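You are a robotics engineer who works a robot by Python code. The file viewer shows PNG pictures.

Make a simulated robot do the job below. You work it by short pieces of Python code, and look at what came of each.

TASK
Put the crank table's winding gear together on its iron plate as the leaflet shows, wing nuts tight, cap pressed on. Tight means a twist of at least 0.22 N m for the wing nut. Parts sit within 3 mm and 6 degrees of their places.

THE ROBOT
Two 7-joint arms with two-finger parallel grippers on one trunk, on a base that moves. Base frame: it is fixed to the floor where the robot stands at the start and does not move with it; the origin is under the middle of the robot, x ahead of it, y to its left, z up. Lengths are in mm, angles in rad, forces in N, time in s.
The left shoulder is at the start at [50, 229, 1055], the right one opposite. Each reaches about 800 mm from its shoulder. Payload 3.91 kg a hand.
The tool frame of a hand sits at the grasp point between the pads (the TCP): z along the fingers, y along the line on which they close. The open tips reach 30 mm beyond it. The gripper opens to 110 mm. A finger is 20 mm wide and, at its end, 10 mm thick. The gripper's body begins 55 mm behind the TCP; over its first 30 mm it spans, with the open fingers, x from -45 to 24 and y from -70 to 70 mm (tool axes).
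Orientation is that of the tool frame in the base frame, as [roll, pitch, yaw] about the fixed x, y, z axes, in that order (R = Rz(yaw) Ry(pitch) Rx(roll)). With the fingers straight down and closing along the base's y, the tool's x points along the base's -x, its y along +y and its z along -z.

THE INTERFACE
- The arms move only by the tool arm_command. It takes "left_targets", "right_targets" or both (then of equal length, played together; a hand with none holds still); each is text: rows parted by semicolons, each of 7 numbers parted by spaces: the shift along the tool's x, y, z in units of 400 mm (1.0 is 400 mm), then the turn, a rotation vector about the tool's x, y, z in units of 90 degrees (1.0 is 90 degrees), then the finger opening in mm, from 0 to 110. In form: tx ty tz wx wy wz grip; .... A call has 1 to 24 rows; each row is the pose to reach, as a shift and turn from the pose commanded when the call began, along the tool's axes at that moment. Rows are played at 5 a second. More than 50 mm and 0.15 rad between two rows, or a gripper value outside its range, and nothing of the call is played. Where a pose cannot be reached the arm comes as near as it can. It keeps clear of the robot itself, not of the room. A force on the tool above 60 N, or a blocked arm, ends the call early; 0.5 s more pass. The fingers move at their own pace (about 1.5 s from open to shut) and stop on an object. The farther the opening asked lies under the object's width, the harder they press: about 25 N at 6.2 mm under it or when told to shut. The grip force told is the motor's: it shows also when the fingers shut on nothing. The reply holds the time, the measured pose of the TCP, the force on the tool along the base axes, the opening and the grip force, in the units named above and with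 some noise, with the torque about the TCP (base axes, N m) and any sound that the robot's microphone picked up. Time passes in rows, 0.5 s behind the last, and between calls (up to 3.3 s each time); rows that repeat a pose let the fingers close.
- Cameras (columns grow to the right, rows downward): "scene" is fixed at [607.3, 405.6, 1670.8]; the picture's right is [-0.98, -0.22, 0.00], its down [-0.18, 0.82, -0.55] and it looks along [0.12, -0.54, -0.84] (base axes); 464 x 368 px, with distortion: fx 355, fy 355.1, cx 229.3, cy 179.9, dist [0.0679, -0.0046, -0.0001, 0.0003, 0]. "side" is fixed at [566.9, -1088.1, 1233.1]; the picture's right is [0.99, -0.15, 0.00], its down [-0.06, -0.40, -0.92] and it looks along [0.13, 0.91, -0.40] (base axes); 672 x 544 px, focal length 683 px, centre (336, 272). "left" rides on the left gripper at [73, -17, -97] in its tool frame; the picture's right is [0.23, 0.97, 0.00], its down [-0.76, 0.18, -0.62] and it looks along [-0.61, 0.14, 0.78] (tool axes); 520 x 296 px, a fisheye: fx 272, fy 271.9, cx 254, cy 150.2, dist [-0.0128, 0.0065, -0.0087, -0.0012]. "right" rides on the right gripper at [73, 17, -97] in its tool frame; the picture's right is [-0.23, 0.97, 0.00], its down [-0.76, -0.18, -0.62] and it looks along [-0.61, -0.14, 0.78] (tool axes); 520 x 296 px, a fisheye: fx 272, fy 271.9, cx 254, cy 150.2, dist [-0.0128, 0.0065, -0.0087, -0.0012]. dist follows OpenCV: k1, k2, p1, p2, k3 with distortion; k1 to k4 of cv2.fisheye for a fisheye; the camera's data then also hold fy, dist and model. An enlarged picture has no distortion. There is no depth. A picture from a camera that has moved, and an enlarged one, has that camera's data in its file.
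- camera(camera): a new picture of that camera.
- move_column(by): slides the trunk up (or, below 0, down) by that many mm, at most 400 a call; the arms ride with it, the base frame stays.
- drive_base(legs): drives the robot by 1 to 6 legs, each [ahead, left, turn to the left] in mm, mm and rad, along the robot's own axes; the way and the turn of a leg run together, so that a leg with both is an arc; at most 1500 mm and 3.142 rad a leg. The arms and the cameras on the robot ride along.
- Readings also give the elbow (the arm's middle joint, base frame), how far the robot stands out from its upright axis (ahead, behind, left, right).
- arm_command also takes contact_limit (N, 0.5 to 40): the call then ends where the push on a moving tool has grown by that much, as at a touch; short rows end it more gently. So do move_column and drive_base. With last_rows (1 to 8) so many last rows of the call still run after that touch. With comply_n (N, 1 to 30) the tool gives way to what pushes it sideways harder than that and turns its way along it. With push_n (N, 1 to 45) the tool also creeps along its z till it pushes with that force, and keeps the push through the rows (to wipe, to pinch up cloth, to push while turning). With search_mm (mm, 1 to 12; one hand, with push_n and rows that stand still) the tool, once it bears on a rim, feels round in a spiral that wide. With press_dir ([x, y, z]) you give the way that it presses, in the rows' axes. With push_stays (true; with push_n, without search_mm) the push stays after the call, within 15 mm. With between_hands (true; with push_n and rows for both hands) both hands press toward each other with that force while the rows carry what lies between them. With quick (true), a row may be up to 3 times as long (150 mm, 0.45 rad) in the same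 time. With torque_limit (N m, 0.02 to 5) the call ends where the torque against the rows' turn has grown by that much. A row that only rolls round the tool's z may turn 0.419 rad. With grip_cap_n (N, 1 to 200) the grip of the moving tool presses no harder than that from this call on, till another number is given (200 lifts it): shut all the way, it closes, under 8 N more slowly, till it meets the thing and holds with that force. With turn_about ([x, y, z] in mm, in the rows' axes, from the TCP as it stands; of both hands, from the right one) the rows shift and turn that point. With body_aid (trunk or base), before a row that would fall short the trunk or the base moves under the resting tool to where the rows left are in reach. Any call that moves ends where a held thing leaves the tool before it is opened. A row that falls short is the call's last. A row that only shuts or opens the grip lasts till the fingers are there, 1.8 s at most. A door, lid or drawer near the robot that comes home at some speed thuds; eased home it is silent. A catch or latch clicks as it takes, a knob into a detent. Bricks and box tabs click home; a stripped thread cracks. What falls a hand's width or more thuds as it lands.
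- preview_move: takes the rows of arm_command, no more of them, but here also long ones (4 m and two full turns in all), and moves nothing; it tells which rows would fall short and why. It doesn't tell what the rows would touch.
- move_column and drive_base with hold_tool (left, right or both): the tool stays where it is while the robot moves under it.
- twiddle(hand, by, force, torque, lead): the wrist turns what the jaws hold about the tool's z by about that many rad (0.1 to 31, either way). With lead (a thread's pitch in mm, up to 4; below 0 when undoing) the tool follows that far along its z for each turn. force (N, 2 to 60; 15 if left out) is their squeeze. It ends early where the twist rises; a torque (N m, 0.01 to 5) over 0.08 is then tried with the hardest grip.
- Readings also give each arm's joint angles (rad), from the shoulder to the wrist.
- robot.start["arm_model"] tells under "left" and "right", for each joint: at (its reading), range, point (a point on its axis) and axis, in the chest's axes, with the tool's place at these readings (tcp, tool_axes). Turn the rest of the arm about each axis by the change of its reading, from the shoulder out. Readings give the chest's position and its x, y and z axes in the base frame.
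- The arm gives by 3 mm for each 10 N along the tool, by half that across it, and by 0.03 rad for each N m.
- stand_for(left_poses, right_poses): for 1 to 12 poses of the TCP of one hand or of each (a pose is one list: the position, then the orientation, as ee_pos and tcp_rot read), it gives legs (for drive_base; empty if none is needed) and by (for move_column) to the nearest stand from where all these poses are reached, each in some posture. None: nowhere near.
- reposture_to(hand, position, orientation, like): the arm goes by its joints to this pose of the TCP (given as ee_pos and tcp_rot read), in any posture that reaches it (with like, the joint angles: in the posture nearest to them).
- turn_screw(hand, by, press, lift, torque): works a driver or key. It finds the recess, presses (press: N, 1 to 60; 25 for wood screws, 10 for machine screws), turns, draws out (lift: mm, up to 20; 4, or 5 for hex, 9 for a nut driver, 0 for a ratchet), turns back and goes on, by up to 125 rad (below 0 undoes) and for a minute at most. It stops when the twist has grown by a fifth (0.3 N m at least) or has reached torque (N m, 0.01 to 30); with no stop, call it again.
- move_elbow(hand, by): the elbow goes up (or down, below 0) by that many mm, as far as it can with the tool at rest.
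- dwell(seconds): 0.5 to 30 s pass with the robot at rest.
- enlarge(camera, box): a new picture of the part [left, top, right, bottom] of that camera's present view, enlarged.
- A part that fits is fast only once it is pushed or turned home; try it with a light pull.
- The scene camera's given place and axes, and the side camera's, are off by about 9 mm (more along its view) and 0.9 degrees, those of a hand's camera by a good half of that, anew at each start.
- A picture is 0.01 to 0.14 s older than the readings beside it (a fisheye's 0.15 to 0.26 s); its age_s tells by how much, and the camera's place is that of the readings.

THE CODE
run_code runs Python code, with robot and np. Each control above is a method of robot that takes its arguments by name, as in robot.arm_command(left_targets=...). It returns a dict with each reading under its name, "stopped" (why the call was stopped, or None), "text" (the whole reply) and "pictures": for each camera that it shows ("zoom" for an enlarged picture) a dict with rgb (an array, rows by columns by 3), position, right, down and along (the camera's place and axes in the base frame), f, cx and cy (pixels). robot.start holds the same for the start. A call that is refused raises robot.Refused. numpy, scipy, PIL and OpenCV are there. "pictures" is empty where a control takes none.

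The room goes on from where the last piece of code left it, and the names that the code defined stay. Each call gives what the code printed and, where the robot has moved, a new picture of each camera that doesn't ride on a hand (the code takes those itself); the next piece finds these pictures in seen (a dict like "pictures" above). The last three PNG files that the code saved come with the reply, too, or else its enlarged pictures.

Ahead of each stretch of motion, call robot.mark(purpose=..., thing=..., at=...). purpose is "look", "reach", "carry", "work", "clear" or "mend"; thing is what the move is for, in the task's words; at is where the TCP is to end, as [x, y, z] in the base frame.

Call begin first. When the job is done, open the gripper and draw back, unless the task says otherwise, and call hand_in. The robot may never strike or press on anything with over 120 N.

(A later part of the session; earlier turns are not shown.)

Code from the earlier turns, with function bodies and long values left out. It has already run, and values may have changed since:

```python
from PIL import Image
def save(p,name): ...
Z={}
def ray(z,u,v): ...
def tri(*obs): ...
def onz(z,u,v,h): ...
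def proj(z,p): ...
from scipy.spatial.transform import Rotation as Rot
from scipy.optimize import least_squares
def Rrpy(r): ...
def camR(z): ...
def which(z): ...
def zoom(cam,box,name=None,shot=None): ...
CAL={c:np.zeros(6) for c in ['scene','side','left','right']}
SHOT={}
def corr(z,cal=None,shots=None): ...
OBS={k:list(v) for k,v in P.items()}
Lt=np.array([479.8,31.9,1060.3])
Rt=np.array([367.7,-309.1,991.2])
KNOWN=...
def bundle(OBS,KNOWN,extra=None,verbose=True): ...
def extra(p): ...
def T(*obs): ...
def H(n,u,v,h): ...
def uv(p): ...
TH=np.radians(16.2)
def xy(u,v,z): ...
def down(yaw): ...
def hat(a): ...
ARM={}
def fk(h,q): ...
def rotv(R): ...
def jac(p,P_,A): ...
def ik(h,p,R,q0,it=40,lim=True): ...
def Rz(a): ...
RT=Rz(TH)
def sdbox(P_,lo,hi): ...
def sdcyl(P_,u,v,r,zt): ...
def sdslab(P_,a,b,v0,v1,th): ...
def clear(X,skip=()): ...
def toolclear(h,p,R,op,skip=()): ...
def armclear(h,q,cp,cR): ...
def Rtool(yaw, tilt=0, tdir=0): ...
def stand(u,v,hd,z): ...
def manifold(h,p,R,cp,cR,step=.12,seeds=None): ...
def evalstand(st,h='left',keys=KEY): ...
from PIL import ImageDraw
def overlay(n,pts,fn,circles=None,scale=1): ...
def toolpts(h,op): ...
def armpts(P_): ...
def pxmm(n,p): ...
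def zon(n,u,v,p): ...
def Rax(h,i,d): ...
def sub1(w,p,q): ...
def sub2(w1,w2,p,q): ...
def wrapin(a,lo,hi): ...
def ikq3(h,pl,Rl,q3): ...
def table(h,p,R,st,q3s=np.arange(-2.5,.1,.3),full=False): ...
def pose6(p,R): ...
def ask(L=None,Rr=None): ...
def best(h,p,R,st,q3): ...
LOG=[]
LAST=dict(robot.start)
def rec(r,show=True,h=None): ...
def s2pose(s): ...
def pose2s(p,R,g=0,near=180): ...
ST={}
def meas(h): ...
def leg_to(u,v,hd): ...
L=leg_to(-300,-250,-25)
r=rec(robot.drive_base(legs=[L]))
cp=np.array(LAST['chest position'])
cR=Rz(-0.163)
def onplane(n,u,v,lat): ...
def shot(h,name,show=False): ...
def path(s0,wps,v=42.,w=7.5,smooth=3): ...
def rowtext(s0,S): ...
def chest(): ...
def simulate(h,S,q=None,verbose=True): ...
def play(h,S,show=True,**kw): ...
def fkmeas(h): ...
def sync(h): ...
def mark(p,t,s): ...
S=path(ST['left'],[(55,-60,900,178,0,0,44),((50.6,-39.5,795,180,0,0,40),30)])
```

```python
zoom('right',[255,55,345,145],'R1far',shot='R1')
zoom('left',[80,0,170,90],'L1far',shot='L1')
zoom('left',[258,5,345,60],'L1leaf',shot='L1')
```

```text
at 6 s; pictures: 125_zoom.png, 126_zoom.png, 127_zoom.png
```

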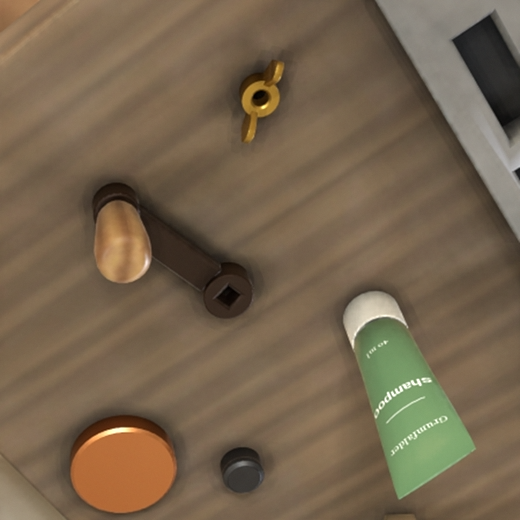

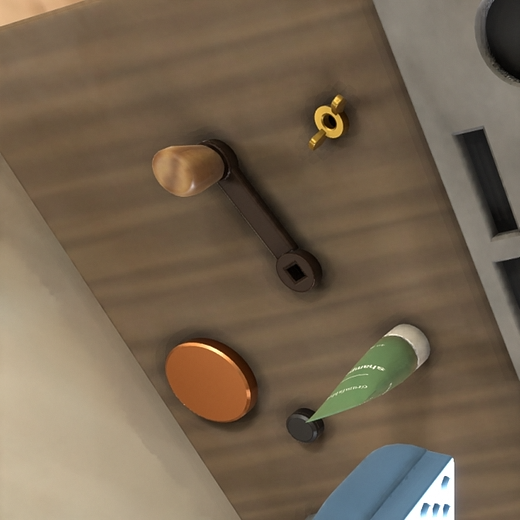

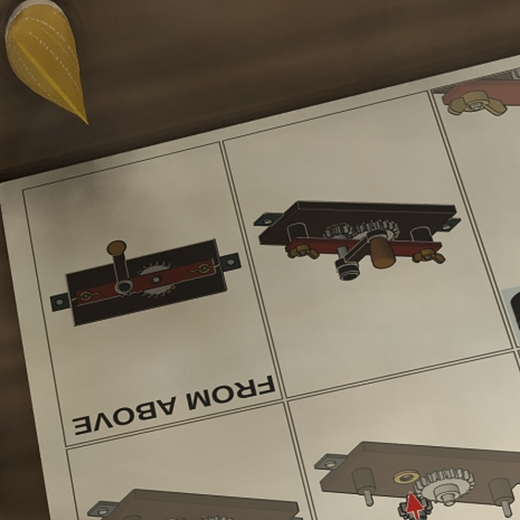

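```python
zoom('right',[120,105,205,190],'R1f1',shot='R1')
zoom('right',[335,65,420,150],'R1f2',shot='R1')
zoom('right',[430,90,480,140],'R1pin',shot='R1')
```

```text
at 6 s; pictures: 128_zoom.png, 129_zoom.png, 130_zoom.png
```

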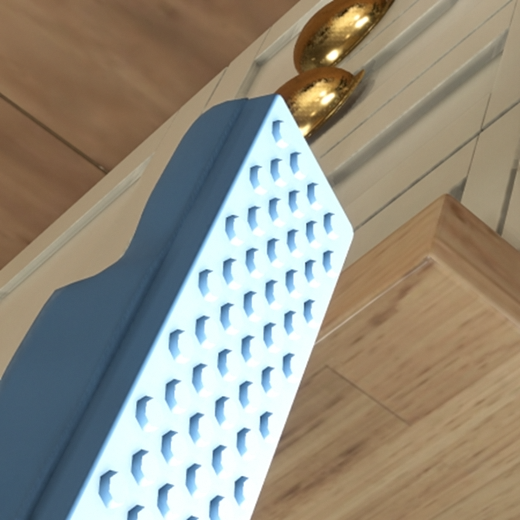

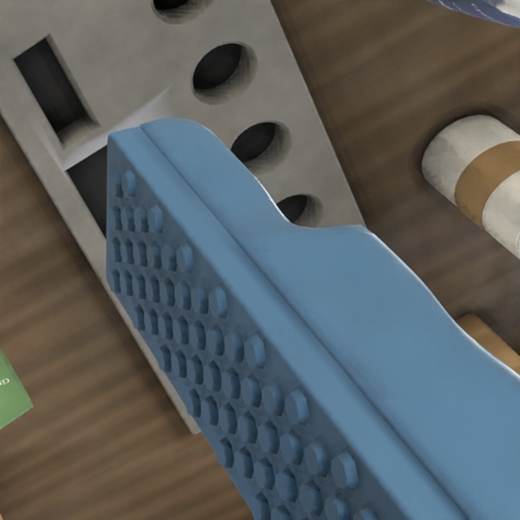

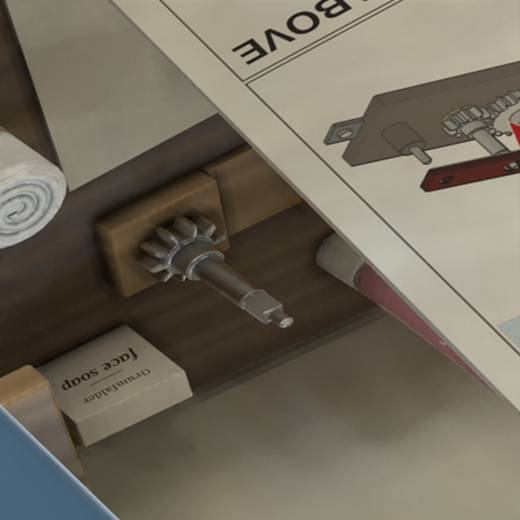

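```python
def tcp_now(h):
    cp,cR=chest();C=np.array(LAST['chest axes']).T;p,R,_,_=fk(h,LAST[h+'_joint angles'])
    Rm=Rot.from_matrix([Rrpy(LAST[h+'_tcp_rot']),C@R]).mean().as_matrix()
    return (C@p+cp+LAST[h+'_ee_pos'])/2,Rm
TCP={'L0':(Lt,ARM['left']['R']),'R0':(Rt,ARM['right']['R']),'L1':tcp_now('left'),'R1':tcp_now('right')}
MOUNT={}
for h,ns in{'left':[('left0','L0'),('L1','L1')],'right':[('right0','R0'),('R1','R1')]}.items():
    Rs=[TCP[s][1].T@camR(Z[n]) for n,s in ns];print([TCP[s][1].T@(Z[n]['position']-TCP[s][0]) for n,s in ns],rotv(Rs[0]@Rs[1].T)*1000)
    MOUNT[h]=(np.array([73,-17 if h=='left' else 17,-97.]),Rot.from_matrix(Rs).mean().as_matrix())
def fixcam(z):
    p,R=TCP[z['shot']];mp,mR=MOUNT[z['cam']];C=R@mR;z.update(position=p+R@mp,right=C[:,0],down=C[:,1],along=C[:,2])
def blend(s,z):
    p,R=TCP[s];mp,mR=MOUNT[z['cam']];R2=Rot.from_matrix([R,R,camR(z)@mR.T]).mean().as_matrix();TCP[s]=((2*p+z['position']-R2@mp)/3,R2)
blend('L1',Z['L1']);blend('R1',Z['R1'])
for n,z in Z.items():
    if z.get('shot'): fixcam(z)
def shot(h,name,show=False):
    p=robot.camera(camera=h)['pictures'][h];p['cam']=h;p['shot']=name;Z[name]=p;TCP[name]=tcp_now(h);blend(name,p);fixcam(p)
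    if show: Image.fromarray(p['rgb']).resize((1040,592),Image.LANCZOS).save(name+'.png')
    return p
def zoom(cam,box,name=None,shot=None):
    r=robot.enlarge(camera=cam,box=[int(round(b)) for b in box]); z=r['pictures']['zoom']; z['cam']=cam; z['shot']=shot
    if shot: fixcam(z)
    if name: Z[name]=z
    return z
def tp(s,x): return TCP[s][0]+TCP[s][1]@np.array(x,float)
for n in('L0f1','L0f2','R1f1','R1f2'): Z[n]['shot']=None
KNOWN=[k for k in KNOWN if not k[0].startswith('L0')]+[('L0f1',404,140,tp('L0',[10,-55.6,30])),('L0f1',404,298,tp('L0',[-10,-55.6,30])),('L0f2',150,118,tp('L0',[10,55.6,30])),('L0f2',75,250,tp('L0',[-10,55.6,30])),
('R1f1',279,92,tp('R1',[10,-55.6,30])),('R1f1',355,231,tp('R1',[-10,-55.6,30])),('R1f2',106,131,tp('R1',[10,55.6,30])),('R1f2',106,286,tp('R1',[-10,55.6,30]))]
OBS['nut1']+=[('R1far',260,98),('L1far',328,121)];OBS['sq']+=[('R1far',227.5,296),('L1far',295,271)];OBS['cap']+=[('R1far',243,474)];OBS['pinion top']+=[('R1pin',287,322),('pinion6',181,84)]
OBS['tin']=[('R1far',123,468),('L1far',208,383),('L0far',164,331),('far',235,108)]
PT=bundle(OBS,KNOWN,extra)
for c in CAL: print(c,CAL[c][:3],np.degrees(CAL[c][3:]))
print({k:(v[:3],v[3:]*1000) for k,v in SHOT.items()})
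for k,v in PT.items(): print(k,uv(v))
b=uv(PT['bush'])
S=path(ST['left'],[(55,-60,900,178,0,0,44),((b[0],b[1],795,180,0,0,40),30)])
mark('reach','bush',[b[0],b[1],749]);r=play('left',S)
```

```text
[array([ 73.99, -17.6 , -95.53]), array([ 74.6 , -17.07, -95.79])] [ 0.35  2.54 -0.61]
[array([ 72.38,  16.09, -97.12]), array([ 72.59,  15.9 , -96.87])] [-1.09 -0.36 -0.33]
  res studR top plate_scene [1.07 3.31]
  known Rfing_side [-0.22  0.  ]
  known Rfing_side [ 0.31 -0.58]
  known Rfing_side [-0.69 -0.06]
  known Rfing_side [-0.42 -0.15]
  known Lfing_side [-0.41  0.39]
  known Lfing_side [0.22 0.12]
  known Lfing_side [-0.11  0.09]
  known Lfing_scene [-0.64 -0.14]
  known Lfing_scene [-0.11  0.07]
  known Rfing_scene [-0.04 -0.25]
  known L0f1 [ 0.24 -0.01]
  known L0f1 [0.38 0.13]
  known L0f2 [-0.   -0.29]
  known L0f2 [-0.19  0.59]
  known R1f1 [-0.02 -0.42]
  known R1f1 [0.13 0.2 ]
  known R1f2 [-0.13  0.22]
  known R1f2 [-0.33 -0.22]
scene [-2.32  9.05  5.43] [-0.52  0.18 -0.16]
side [-0.86  0.22  3.93] [ 0.38 -0.28  0.48]
left [-0.19  0.18 -0.38] [ 0.17  0.13 -0.13]
right [-2.62  0.93 -6.21] [-0.5  -0.01  0.43]
{'L0': (array([-0.14, -0.06,  0.02]), array([0.32, 0.14, 0.72])), 'L1': (array([-0.19, -0.35,  0.01]), array([-0.45,  0.29, -0.46])), 'R1': (array([-0.05, -0.03,  0.51]), array([ 0.13, -0.78, -0.38]))}
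studL top [  88.44 -149.39  769.08]
pin top [  88.96 -207.69  758.1 ]
studR top [  89.6  -293.89  769.11]
hole [  89.14 -246.    723.52]
corner nearL [  47.35 -130.27  723.29]
corner nearR [  48.54 -313.36  723.04]
corner farR [ 130.96 -313.02  723.04]
bush [ 49.46 -38.68 722.92]
nut1 [  79.77 -700.72  718.34]
knob [  83.23 -773.43  761.31]
sq [ 144.82 -759.21  721.53]
cap [ 232.23 -806.73  722.08]
nut2 [ 495.67 -196.17  718.18]
pinion top [ 424.77 -402.76  791.04]
bridge h4 [ 425.92 -343.    732.93]
bridge h3 [ 427.73 -284.66  732.79]
bridge h2 [ 428.67 -246.3   732.93]
corner farL [ 129.58 -130.15  723.2 ]
lugR [  89.49 -326.18  716.3 ]
lugL [  88.16 -117.69  716.28]
tcorner [ -1.22   0.72 709.97]
tin [ 192.75 -849.97  720.97]
stopped: None clock 9.5
left [ 50.61 -39.8  793.6  179.76   0.06   0.15  40.2 ] F [-1.22  0.46 -0.2 ] M [-0.04 -0.01 -0.01] grip 0.0 q [ 1.15  1.37 -2.17  2.15 -2.35  0.84 -1.59] elbow [  35.7   175.93 1196.5 ] chest z 1237.2
at 10 s; pictures: scene, side
```

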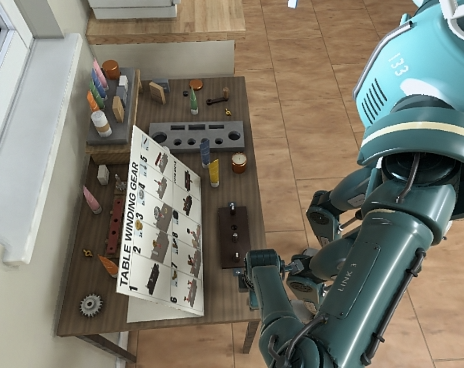

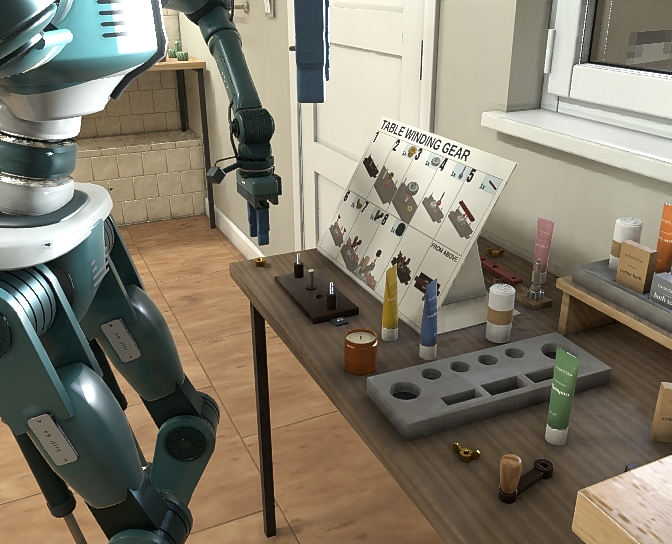

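```python
MB={'left':np.array([74.3,-17.3,-95.7]),'right':np.array([72.5,16,-97.])}
def blend(s,z):
    p,R=TCP[s];mp,mR=MOUNT[z['cam']];R2=Rot.from_matrix([R,R,camR(z)@mR.T]).mean().as_matrix();q=z['position']-R2@MB[z['cam']];print('cam-derived minus reading',q-p);TCP[s]=((2*p+q)/3,R2)
def zat(cam,p,half,name,sh=None):
    src=Z[sh] if sh else Z[cam+'1']
    u,v=proj(corr(src),p);Hh,Ww=src['rgb'].shape[:2]
    u=np.clip(u,half,Ww-half);v=np.clip(v,half,Hh-half)
    return zoom(cam,[u-half,v-half,u+half,v+half],name,sh)
shot('left','L2',True)
zat('left',PT['bush'],43,'L2bush','L2');save(Z['L2bush'],'a.png')
zat('side',xy(50,-39,745),30,'S2');save(Z['S2'],'b.png')
print(proj(corr('L2bush'),PT['bush']),fkmeas('left'),ST['left'])
print([proj(corr('S2'),tp('L2',[x,y,30])) for x in(-10,10) for y in(-30,-20,20,30)])
```

```text
cam-derived minus reading [2.34 1.06 0.24]
[258.57 275.12] [ 50.11 -39.49 795.3  179.78   0.12   0.1   40.2 ] [ 49.46 -38.68 795.   180.     0.     0.    40.  ]
[array([431.74, 227.43]), array([416.17, 212.26]), array([355.87, 153.45]), array([341.26, 139.21]), array([341.15, 242.23]), array([326.08, 226.88]), array([267.69, 167.38]), array([253.55, 152.97])]
at 10 s; pictures: L2.png, a.png, b.png
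```

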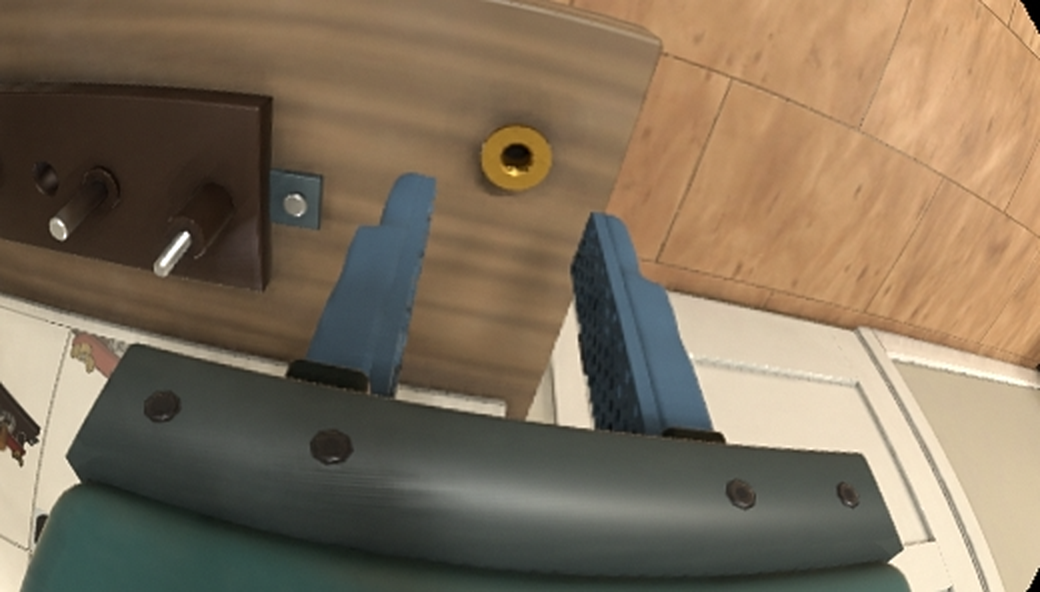

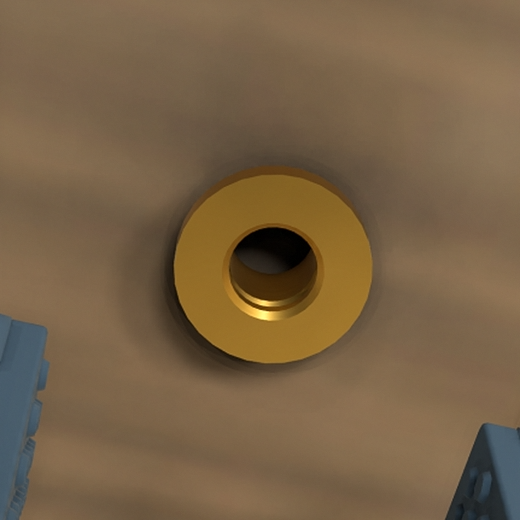

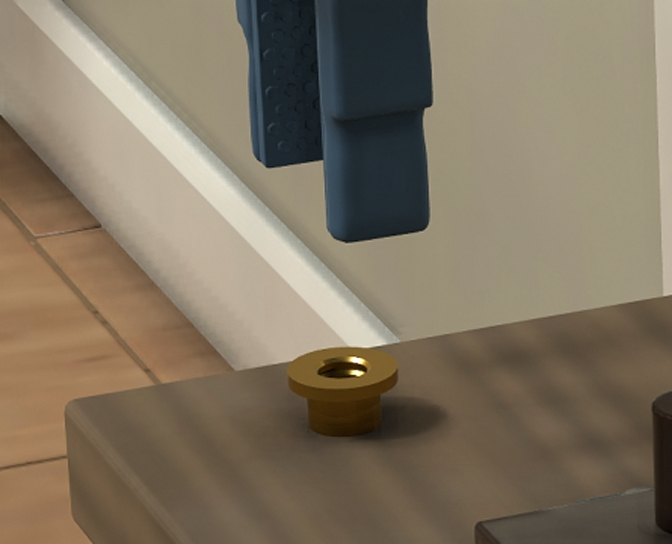

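```python
zat('left',xy(89,-190,745),50,'L2plate','L2')
def tpc(s,x,h,shots=None):
    shots=SHOT if shots is None else shots;p=tp(s,x);d=shots.get(s)
    if d is None:return p
    c=tp(s,MOUNT[h][0]);return c+d[:3]+Rot.from_rotvec(d[3:]).as_matrix()@(p-c)
print([proj(corr('L2bush'),tp('L2',[10,y,30])) for y in(-20.7,20.7)])
print(uv(H('L2bush',273,268.5,723)))
print({k:proj(corr('L2plate'),PT[k]) for k in('studL top','pin top','hole','corner nearL')})
```

```text
[array([ 52.63, 326.7 ]), array([481.32, 419.04])]
[ 48.23 -37.21 723.  ]
{'studL top': array([436.35, 367.28]), 'pin top': array([206.97, 298.72]), 'hole': array([163.43, 211.61]), 'corner nearL': array([581.68, 158.52])}
at 10 s; pictures: 136_zoom.png
```

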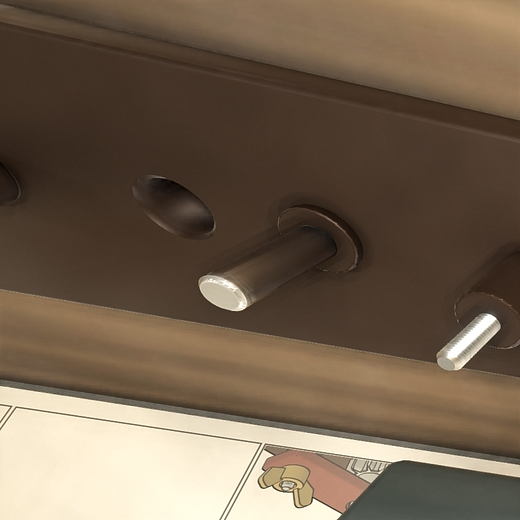

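```python
OBS['bush']+=[('L2bush',273,268.5),('S2',342,367)];OBS['studL top']+=[('L2plate',446,363)];OBS['pin top']+=[('L2plate',223,294)];OBS['hole']+=[('L2plate',174,207)]
Z['L2bushF']=dict(Z['L2bush']);Z['L2bushF']['shot']=None
KNOWN+=[('L2bushF',48,326,tp('L2',[10,-20.7,30])),('L2bushF',485,423,tp('L2',[10,20.7,30]))]
def refit(verbose=False):
    global PT
    PT=bundle(OBS,KNOWN,extra,verbose)
    for c in CAL: print(c,CAL[c][:3],np.degrees(CAL[c][3:]))
    print({k:(v[:3],v[3:]*1000) for k,v in SHOT.items()})
def truth(sh,h):
    p=tpc(sh,[0,0,0],h);R=TCP[sh][1]
    if sh in SHOT:R=Rot.from_rotvec(SHOT[sh][3:]).as_matrix()@R
    return pose2s(p,R,ST[h][6],ST[h][3])
refit()
for k in('bush','hole','pin top','studL top','studR top'): print(k,uv(PT[k]))
t=truth('L2','left');print(t,uv(H('L2bush',273,268.5,PT['bush'][2])))
```

```text
scene [-3.17  8.52  4.33] [-0.59  0.22 -0.24]
side [0.13 0.5  3.01] [ 0.36 -0.33  0.54]
left [-0.43  0.36 -0.8 ] [ 0.19  0.21 -0.16]
right [-2.55  0.95 -6.  ] [-0.47 -0.02  0.41]
{'L0': (array([-0.32,  0.11, -0.17]), array([0.63, 0.51, 0.54])), 'L1': (array([-0.1 , -0.18, -0.06]), array([-0.17,  0.18, -0.38])), 'R1': (array([0.02, 0.05, 0.42]), array([ 0.15, -0.76, -0.35])), 'L2': (array([ 0.57, -0.48,  0.82]), array([-0.46, -0.56,  0.15]))}
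bush [ 49.26 -37.8  722.51]
hole [  89.05 -245.57  722.66]
pin top [  89.17 -206.76  756.97]
studL top [  88.52 -148.86  768.42]
studR top [  89.68 -293.54  768.38]
[ 51.63 -40.18 795.36 179.78   0.04   0.17  40.  ] [ 49.25 -37.79 722.51]
at 10 s; pictures: none, as the robot has not moved
```

```python
def rel(h,du=0,dv=0,dz=0,dyaw=0,g=None,base=None):
    s=np.array(ST[h] if base is None else base,float);s[:4]+=[du,dv,dz,dyaw]
    if g is not None:s[6]=g
    return s
def adopt(h,t):
    print('true minus tracked',(t-ST[h])[:6]);ST[h]=np.r_[t[:6],ST[h][6]]
adopt('left',t);b=uv(PT['bush']);ho=uv(PT['hole'])
g=np.array([b[0],b[1],b[2]+26,180,0,0,36])
S=path(ST['left'],[(rel('left',dz=18,base=g),22),(g,12)],smooth=2)
r=play('left',np.vstack([S,rel('left',g=17,base=g)]))
print(r['left_opening'])
if not r['stopped'] and 20<r['left_opening']<25:
    hv=np.array([ho[0],ho[1],792,180,0,0,17]);mark('carry','bush',[ho[0],ho[1],752])
    S=path(ST['left'],[(rel('left',dz=40),25),(55,-75,828,180,0,0,17),(ho[0]-3,ho[1]+10,828,180,0,0,17),(rel('left',dz=22,base=hv),25),(hv,15)])
    simulate('left',S);r=play('left',S)
```

```text
true minus tracked [ 2.17 -1.51  0.36 -0.22  0.04  0.17]
stopped: None clock 11.1
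left [ 48.88 -37.84 746.4  180.39   0.06  -0.26  22.9 ] F [0.22 0.04 0.4 ] M [-0.01 -0.03 -0.02] grip 13.5 q [ 1.04  1.25 -2.18  2.01 -2.44  0.75 -1.47] elbow [  57.15  154.07 1170.3 ] chest z 1237.2
22.9
sim rows 11 arm (164.75877994031018, 'yellow', 10) tool (91.95080450828766, 'yellow', 10) unreached [] q end [ 1.18  0.73 -1.97  1.87 -2.11  1.06 -1.35]
stopped: None clock 13.8
left [  89.41 -247.47  791.5   180.34   -0.29   -0.04   22.7 ] F [0.06 0.19 0.5 ] M [0.02 0.01 0.02] grip 24.2 q [ 1.15  0.73 -1.94  1.87 -2.13  1.08 -1.34] elbow [ 128.96   11.27 1130.1 ] chest z 1237.1
at 14 s; pictures: scene, side
```

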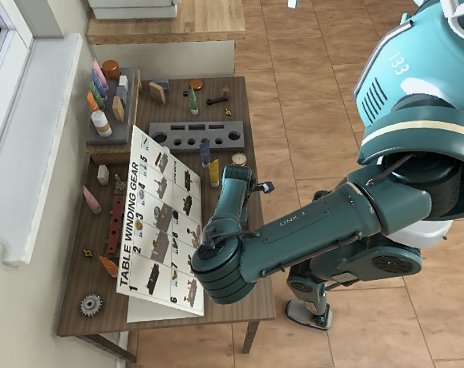

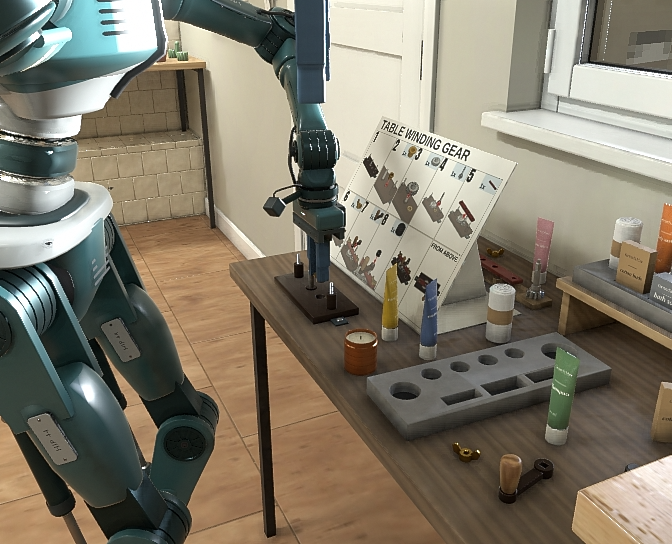

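```python
shot('left','L3',True)
zat('left',xy(89,-246,742),43,'L3a','L3');Image.fromarray(Z['L3a']['rgb']).resize((1040,1040),Image.LANCZOS).save('a.png')
zat('side',xy(89,-246,745),24,'S3');save(Z['S3'],'b.png')
print(fkmeas('left'),ST['left'])
```

```text
cam-derived minus reading [ 0.24 -0.9   0.93]
[  88.3  -244.79  789.81  180.34   -0.24   -0.04   22.7 ] [  89.05 -245.57  792.    180.      0.      0.     17.  ]
at 14 s; pictures: L3.png, a.png, b.png
```

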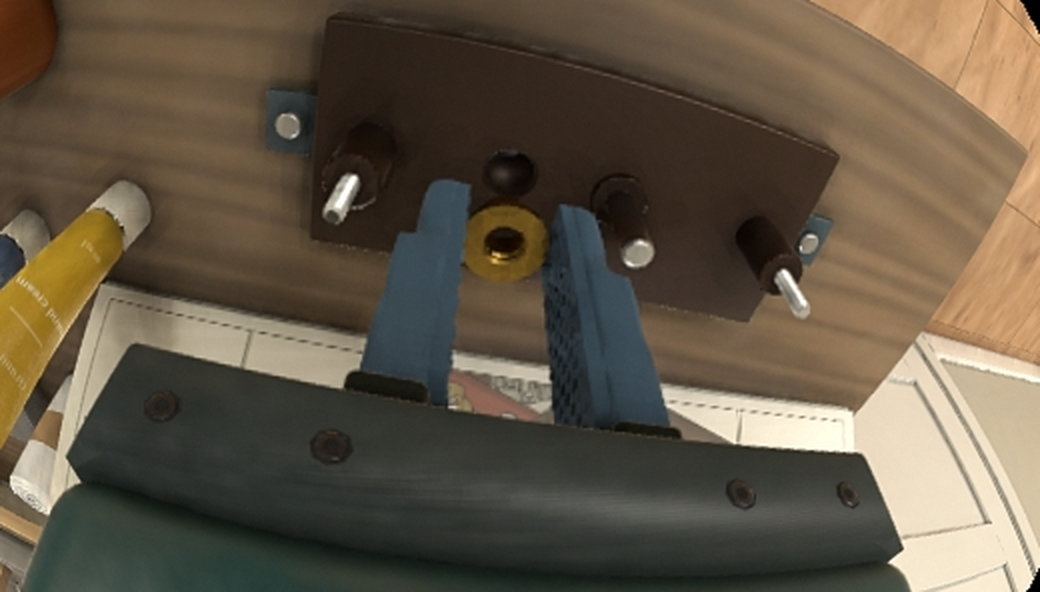

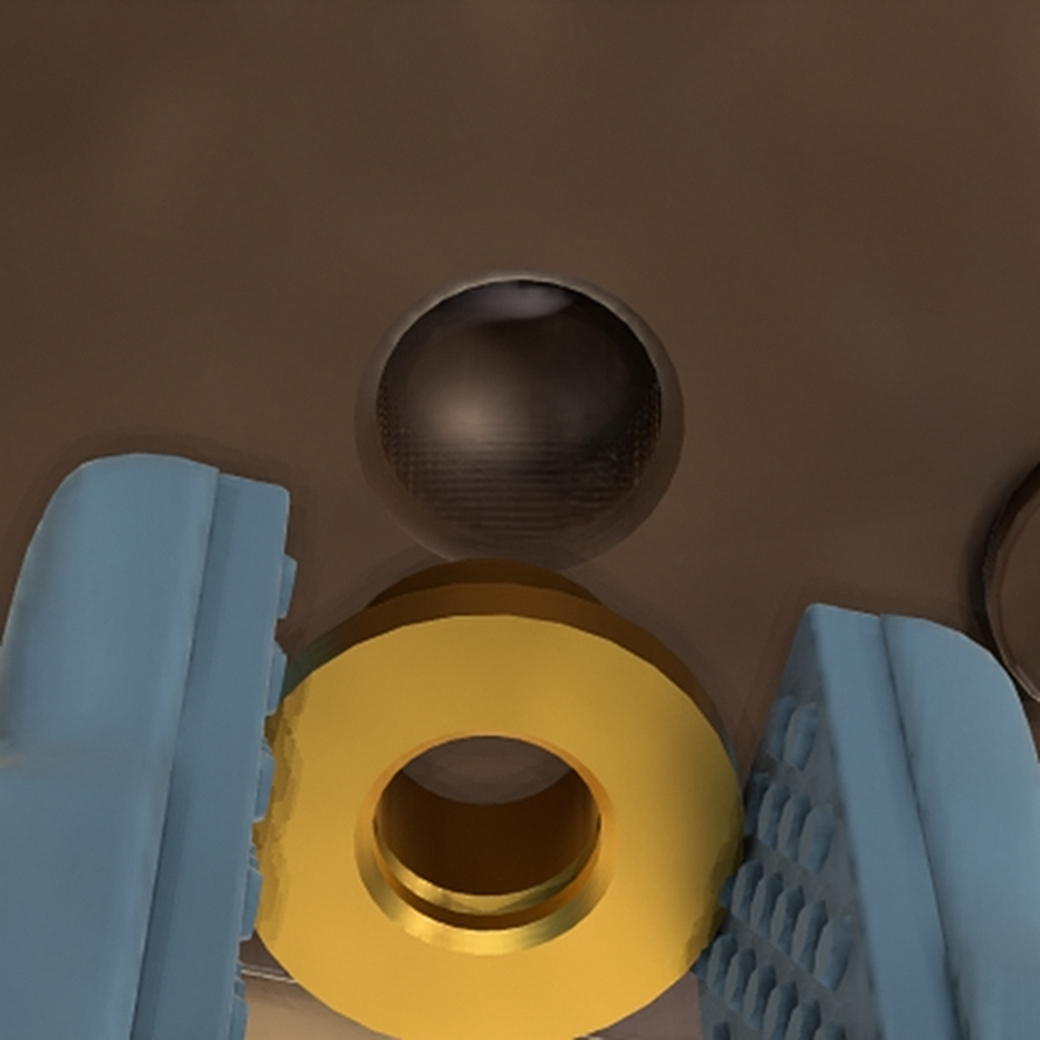

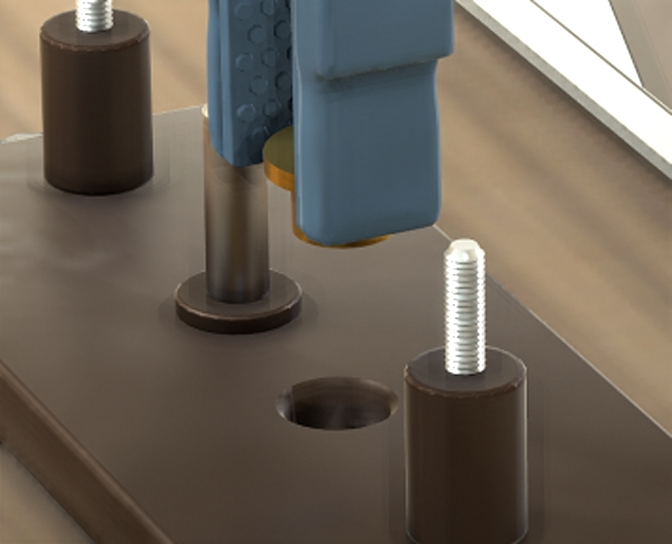

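```python
from scipy import ndimage as ndi
def projN(z,Pn):
    q=np.asarray(Pn,float)-z['position'];w=q@z['along'];return np.c_[z['cx']+z['f']*(q@z['right'])/w,z['cy']+z['f']*(q@z['down'])/w]
def ring(c,r,n=72,a=None):
    a=np.linspace(0,2*np.pi,n,endpoint=False) if a is None else a
    return np.array(c)+np.c_[np.cos(a+TH),np.sin(a+TH),0*a]*np.reshape(r,(-1,1))
def fitcircle(n,c,r,band=.7,arcs=None,fixr=False,it=3):
    z=corr(n);im=ndi.gaussian_filter(np.asarray(z['rgb'],float),(1,1,0));c=np.array(c,float)
    a=np.radians(np.concatenate([np.arange(x,y,3.) for x,y in(arcs or[(0,360)])]))
    for k in range(it):
        ds=np.linspace(-band,band,41);prof=[]
        for d in ds:
            p=projN(z,ring(c,r+d,a=a));prof.append(np.stack([ndi.map_coordinates(im[...,j],[p[:,1],p[:,0]],order=1,mode='nearest') for j in range(3)],-1))
        g=np.linalg.norm(np.gradient(np.array(prof),axis=0),axis=-1);e=ds[g.argmax(0)]
        A=np.c_[np.cos(a+TH),np.sin(a+TH),np.zeros(len(a)) if fixr else np.ones(len(a))]
        s=least_squares(lambda x:A@x-e,np.zeros(3),loss='cauchy',f_scale=.06);c[:2]+=s.x[:2];r+=0 if fixr else s.x[2];band=max(.25,band*.6)
    return c,r,float(np.median(np.abs(s.fun)))
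def draw(n,curves,fn,scale=2,gain=1):
    z=corr(n);a=np.asarray(z['rgb'],float);a=255*(a/255)**(1/gain);im=Image.fromarray(a.astype('uint8'));im=im.resize((int(im.width*scale),int(im.height*scale)),Image.LANCZOS);d=ImageDraw.Draw(im)
    for cv,col in zip(curves,[(255,0,0),(0,255,0),(0,255,255),(255,255,0),(255,0,255)]*9):
        for u,v in(projN(z,cv)+.5)*scale-.5: d.ellipse([u-1,v-1,u+1,v+1],fill=col)
    im.save(fn)
def px(n,c): return tuple(proj(corr(n),c))
c2,r2,e=fitcircle('L2bush',PT['bush'],12);c2b,r2b,_=fitcircle('L2bush',PT['bush'],6.15,band=.4);print(uv(c2),r2,e,uv(c2b),r2b)
ch,rh,e=fitcircle('L3a',H('L3a',260,210,722.7),9.3,band=.5);print('hole',uv(ch),rh,e,px('L3a',ch))
cb,rb,e=fitcircle('L3a',H('L3a',242.5,421,765),6.1,band=.4);print('bush',uv(cb),rb,e)
cf,rf,e=fitcircle('L3a',cb,12,band=.5,arcs=[(130,230),(-60,60)]);print('flange',uv(cf),rf,e)
cs,rs,e=fitcircle('S3',H('S3',338,403,722.7),9.3,band=.8);print('hole side',uv(cs),rs,e,px('S3',cs))
print(truth('L3','left'))
draw('L3a',[ring(ch,rh),ring(cb,rb),ring(cf,rf)],'a.png');draw('S3',[ring(cs,rs),ring(cf,12),ring(cf-[0,0,3],12),ring(cf-[0,0,13],7.9)],'b.png')
```

```text
[ 49.73 -37.72 722.51] 11.889792608779894 0.021005449837632355 [ 49.73 -37.73 722.51] 6.140436191549621
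hole [  91.6  -244.75  722.7 ] 9.116805825374414 0.08743188613993369 (np.float64(261.94686160270123), np.float64(215.17752041083168))
bush [  93.19 -246.44  765.  ] 6.125467863036245 0.0734909324426107
flange [  92.97 -246.44  765.  ] 12.170222019884786 0.0310053778110334
hole side [  89.24 -245.41  722.7 ] 9.455654544447867 0.09757136183712288 (np.float64(336.6463844528828), np.float64(402.83607661113086))
[  88.85 -246.44  790.96  180.36   -0.29   -0.03   17.  ]
at 14 s; pictures: a.png, b.png
```

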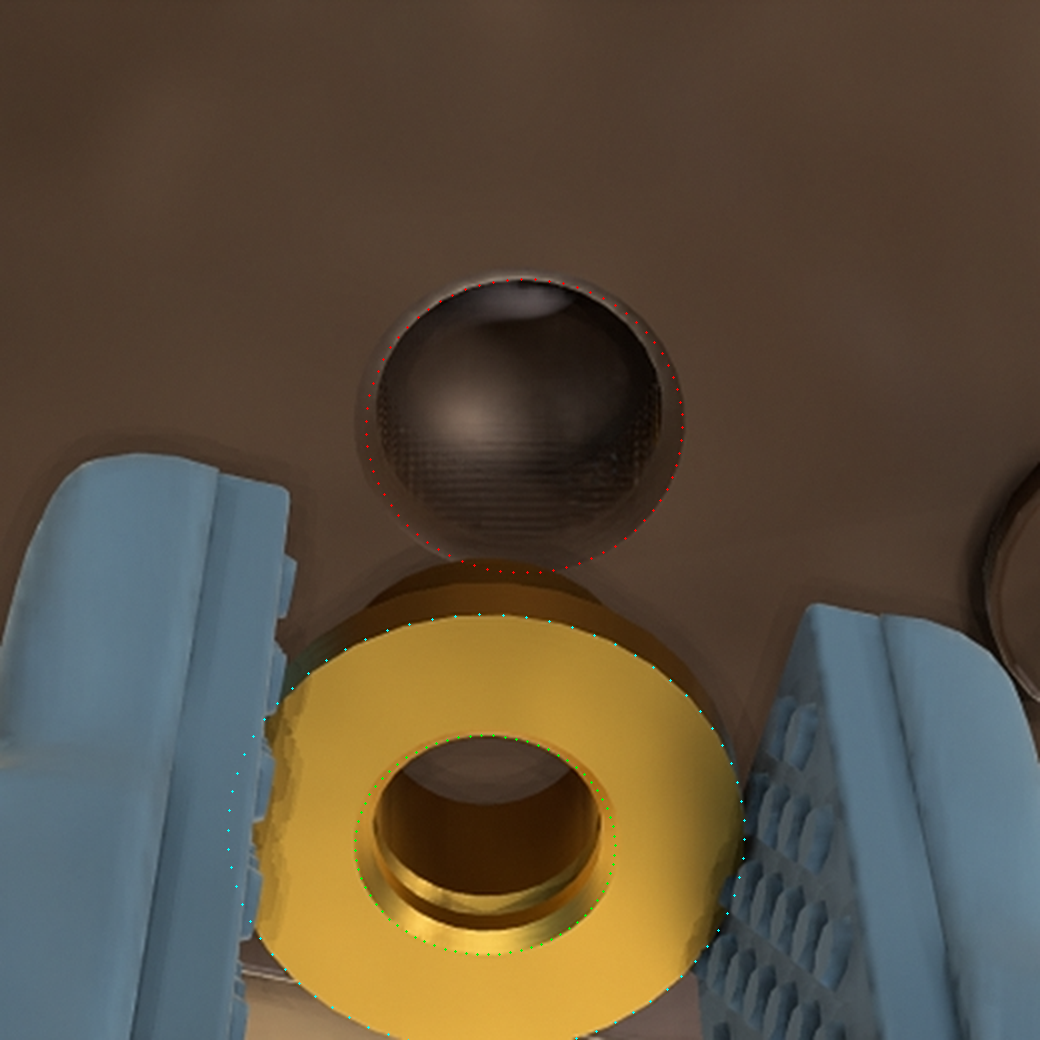

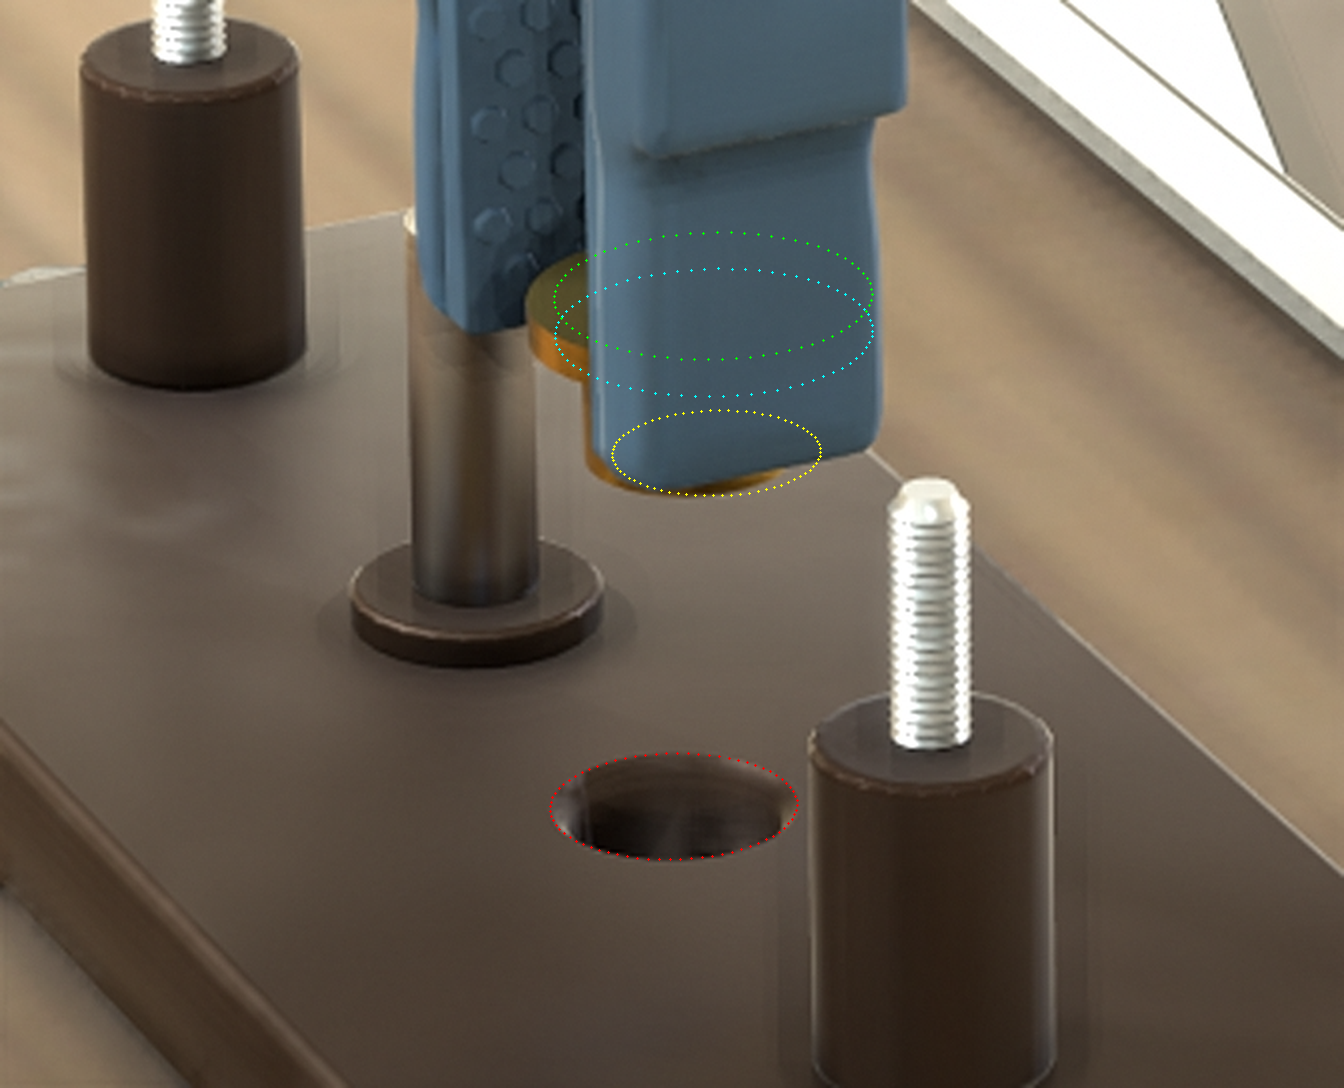

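```python
zat('left',xy(89,-294,745),43,'L3b','L3');zat('left',xy(89,-180,750),60,'L3c','L3')
draw('L3b',[[PT['studR top'],PT['lugR'],PT['corner nearR'],PT['corner farR']]],'a.png',gain=1.4)
draw('L3c',[[PT['studL top'],PT['pin top'],PT['lugL'],PT['corner nearL'],PT['corner farL']]],'b.png',gain=1.4)
```

```text
at 14 s; pictures: a.png, b.png
```

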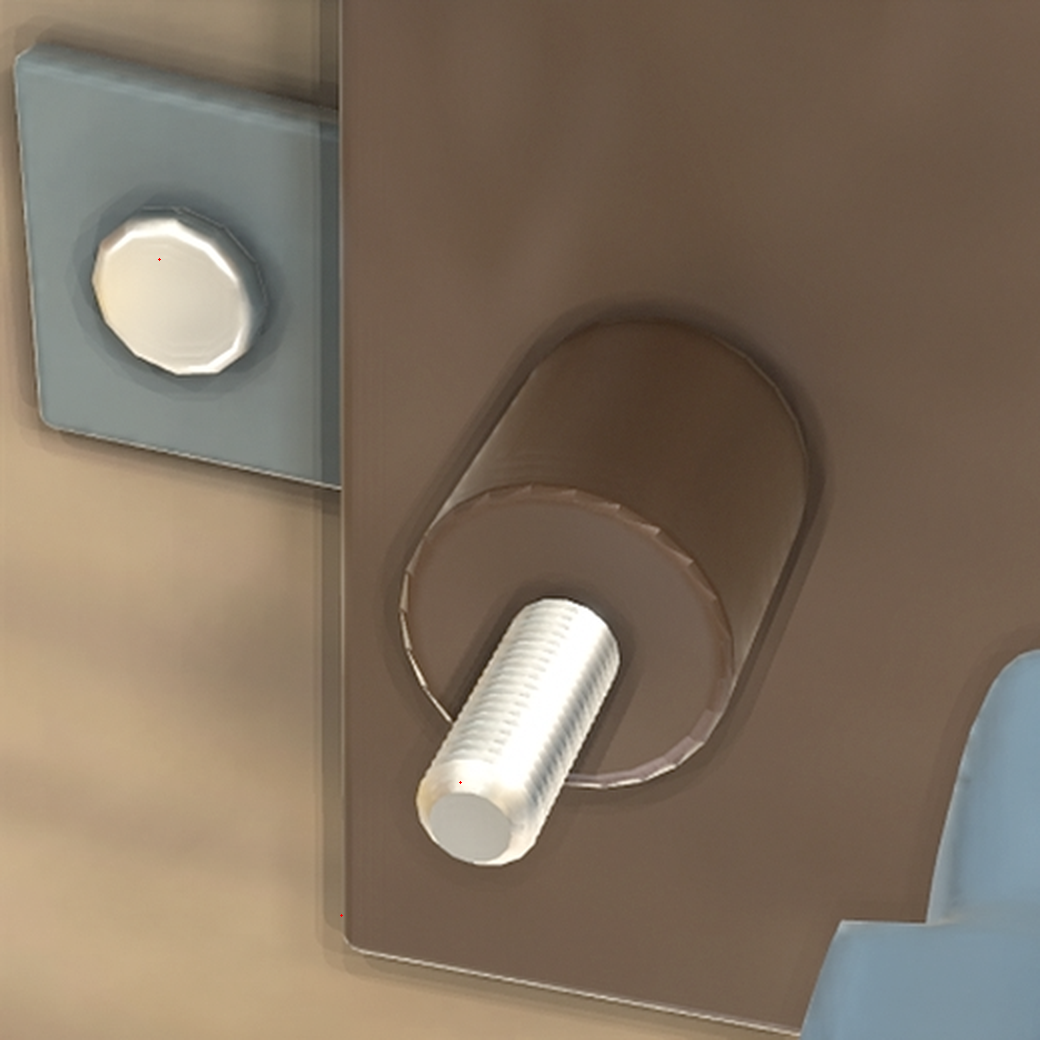

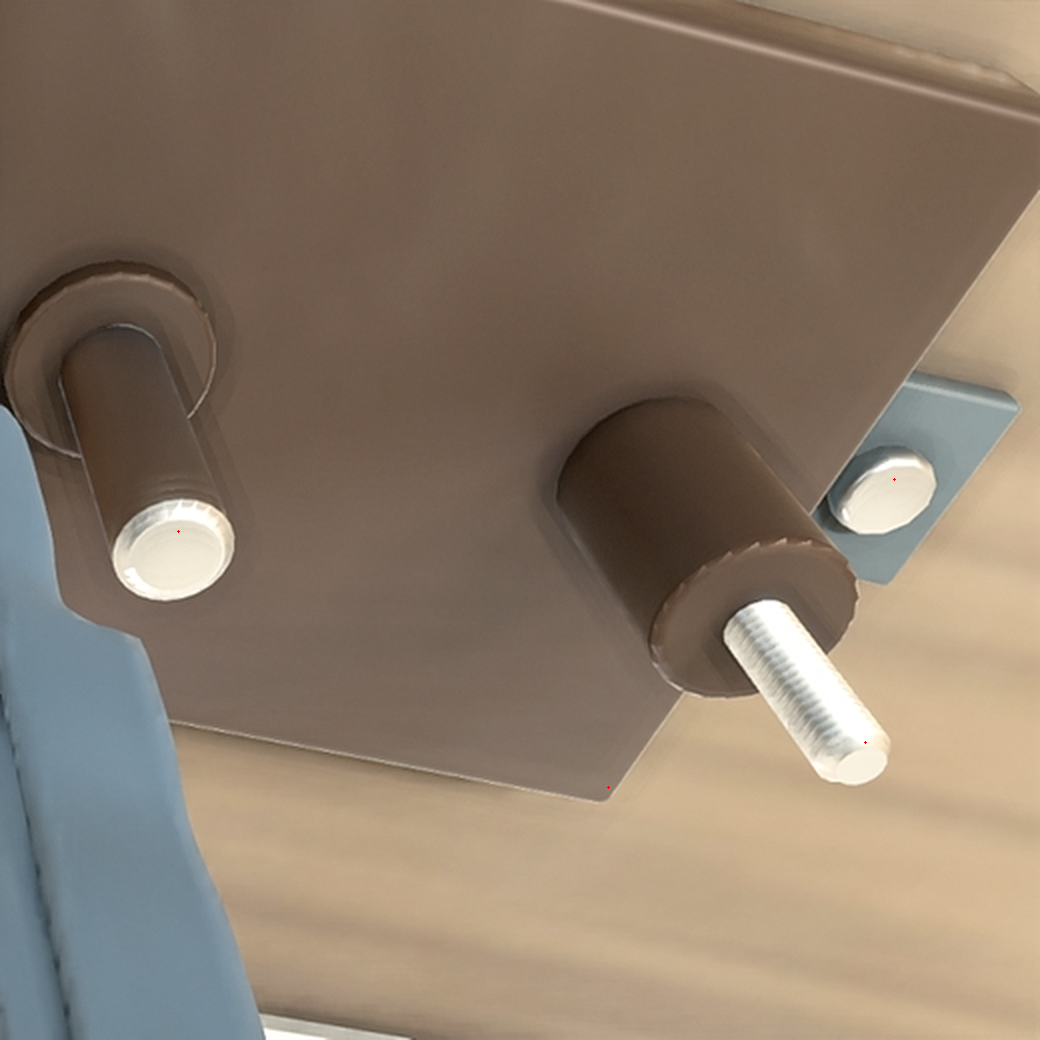

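```python
def h2(u,v): return (u/2-.25,v/2-.25)
OBS['studR top']=[o for o in OBS['studR top'] if o[0]!='plate_scene']+[('L3b',)+h2(471,828),('S3',463,244),('stud6',326,103)]
OBS['lugR']+=[('L3b',)+h2(168,302)];OBS['corner farR']+=[('L3b',)+h2(346,948)]
OBS['pin top']+=[('L3c',)+h2(176,558)];OBS['studL top']+=[('L3c',)+h2(862,766)];OBS['lugL']+=[('L3c',)+h2(888,496)];OBS['corner farL']+=[('L3c',)+h2(607,802)]
OBS['hole']+=[('L3a',)+h2(520,421),('S3',336.6,402.8)]
OBS['bush']=[o for o in OBS['bush'] if o[0]!='L2bush']+[('L2bush',)+px('L2bush',c2)]
cs2,_,e=fitcircle('S3',H('S3',343,152,766),11.95,band=.6,arcs=[(120,190)],fixr=True);print(uv(cs2),e)
OBS['held bush']=[('L3a',)+px('L3a',cf),('S3',342.3,152.5)]
def bundle(OBS,KNOWN,extra=None,verbose=True):
    cams=list(CAL); names=list(OBS); shots=sorted({Z[o[0]].get('shot') for v in OBS.values() for o in v if Z[o[0]].get('shot')})
    x0=np.concatenate([np.concatenate([CAL[c] for c in cams]),np.concatenate([SHOT.get(s,np.zeros(6)) for s in shots])]+[tri(*[(corr(o[0]),o[1],o[2]) for o in OBS[n]])[0] for n in names])
    nc=6*len(cams);ns=6*len(shots)
    def unpack(x):
        return {c:x[6*i:6*i+6] for i,c in enumerate(cams)},{s:x[nc+6*i:nc+6*i+6] for i,s in enumerate(shots)},{n:x[nc+ns+3*i:nc+ns+3*i+3] for i,n in enumerate(names)}
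    def res(x,show=False):
        cal,sh,pts=unpack(x);r=[];cache={}
        def cz(n):
            if n not in cache: cache[n]=corr(n,cal,sh)
            return cache[n]
        for c in cams:
            k=1 if c in('scene','side') else .55
            r+=list(cal[c][:3]/(k*np.array([5,5,8])))+list(cal[c][3:]/(k*0.009))
        for s in shots: r+=list(sh[s][:3]/1.3)+list(sh[s][3:]/0.002)
        for n in names:
            for o in OBS[n]:
                e=proj(cz(o[0]),pts[n])-[o[1],o[2]];r+=list(e/(o[3] if len(o)>3 else 1.3))
                if show and np.linalg.norm(e)>2.5: print('  res',n,o[0],e)
        for n,u,v,p in KNOWN:
            z=cz(n);tied=isinstance(p,tuple)
            if tied: p=tpc(p[0],p[1],p[2],sh)
            e=proj(z,p)-[u,v];d=np.linalg.norm(p-z['position']);r+=list(e/((.4 if tied or z.get('cam') in('left','right') else 1.5)*z['f']/d))
            if show and np.linalg.norm(e*d/z['f'])>.5: print('  known',n,e*d/z['f'])
        if extra: r+=list(extra(pts))
        return np.array(r)
    s=least_squares(res,x0,x_scale='jac',loss='soft_l1',f_scale=2,max_nfev=25)
    cal,sh,pts=unpack(s.x)
    if verbose: res(s.x,True)
    CAL.update(cal);SHOT.update(sh)
    return pts
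KNOWN+=[('S2',342,243,('L2',[10,-30,30],'left')),('S2',431,230,('L2',[-10,-30,30],'left')),('S2',267,168,('L2',[10,20.7,30],'left')),('S3',236,167,('L3',[10,12,30],'left')),('S3',323,247,('L3',[10,-21.4,30],'left')),('S3',441,225,('L3',[-10,-21.4,30],'left'))]
refit(True)
for k in('held bush','hole','pin top','studL top','studR top','tcorner'): print(k,uv(PT[k]))
t=truth('L3','left');print(t)
cf,rf,e=fitcircle('L3a',PT['held bush'],12,band=.4,arcs=[(130,230),(-60,60)]);print('flange',uv(cf),rf,e)
c2,r2,e=fitcircle('L2bush',PT['bush'],12);print(r2)
draw('L3a',[ring(PT['hole'],9.4),ring(cf,rf),ring(cf-[0,0,3],rf),ring(cf-[0,0,13],7.3)],'a.png');draw('S3',[ring(PT['hole'],9.4),ring(cf,12),ring(cf-[0,0,3],12),ring(cf-[0,0,13],7.9)],'b.png')
```

```text
[  90.12 -247.73  766.  ] 0.06212992132843831
  known Rfing_side [ 0.38 -0.63]
  known Rfing_side [-0.66  0.06]
  known Lfing_side [-0.65  0.72]
  known Lfing_side [-0.42  0.51]
  known Lfing_scene [-0.57 -0.2 ]
  known L0f2 [-0.35  0.56]
  known L2bushF [-0.48 -0.43]
  known S2 [ 0.64 -0.74]
  known S3 [-0.78  0.16]
  known S3 [-0.64  0.37]
scene [-2.61  8.02  4.22] [-0.6   0.17 -0.18]
side [-0.47  0.91  2.85] [ 0.4  -0.28  0.53]
left [ 0.02  0.03 -0.47] [ 0.08  0.11 -0.22]
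right [-2.64  0.92 -5.87] [-0.46 -0.03  0.43]
{'L0': (array([-0.17,  0.39, -0.5 ]), array([1.59, 1.01, 0.12])), 'L1': (array([-0.47,  0.01, -0.32]), array([ 0.34,  0.9 , -0.6 ])), 'R1': (array([-0.05,  0.07,  0.74]), array([ 0.3 , -1.34, -0.54])), 'L2': (array([ 0.41, -0.65,  0.39]), array([-2.1 , -2.73,  1.94])), 'L3': (array([-1.07, -0.73, -0.33]), array([ 0.14,  0.93, -0.44]))}
held bush [  91.11 -246.75  765.3 ]
hole [  89.54 -245.49  723.12]
pin top [  89.71 -206.65  757.37]
studL top [  88.98 -148.81  768.66]
studR top [  90.32 -292.86  768.78]
tcorner [ -0.93   1.43 709.8 ]
[  87.54 -246.84  790.57  180.33   -0.24   -0.05   17.  ]
flange [  91.17 -246.75  765.3 ] 12.08110558792335 0.03454832059275201
11.81670155450589
at 14 s; pictures: a.png, b.png
```

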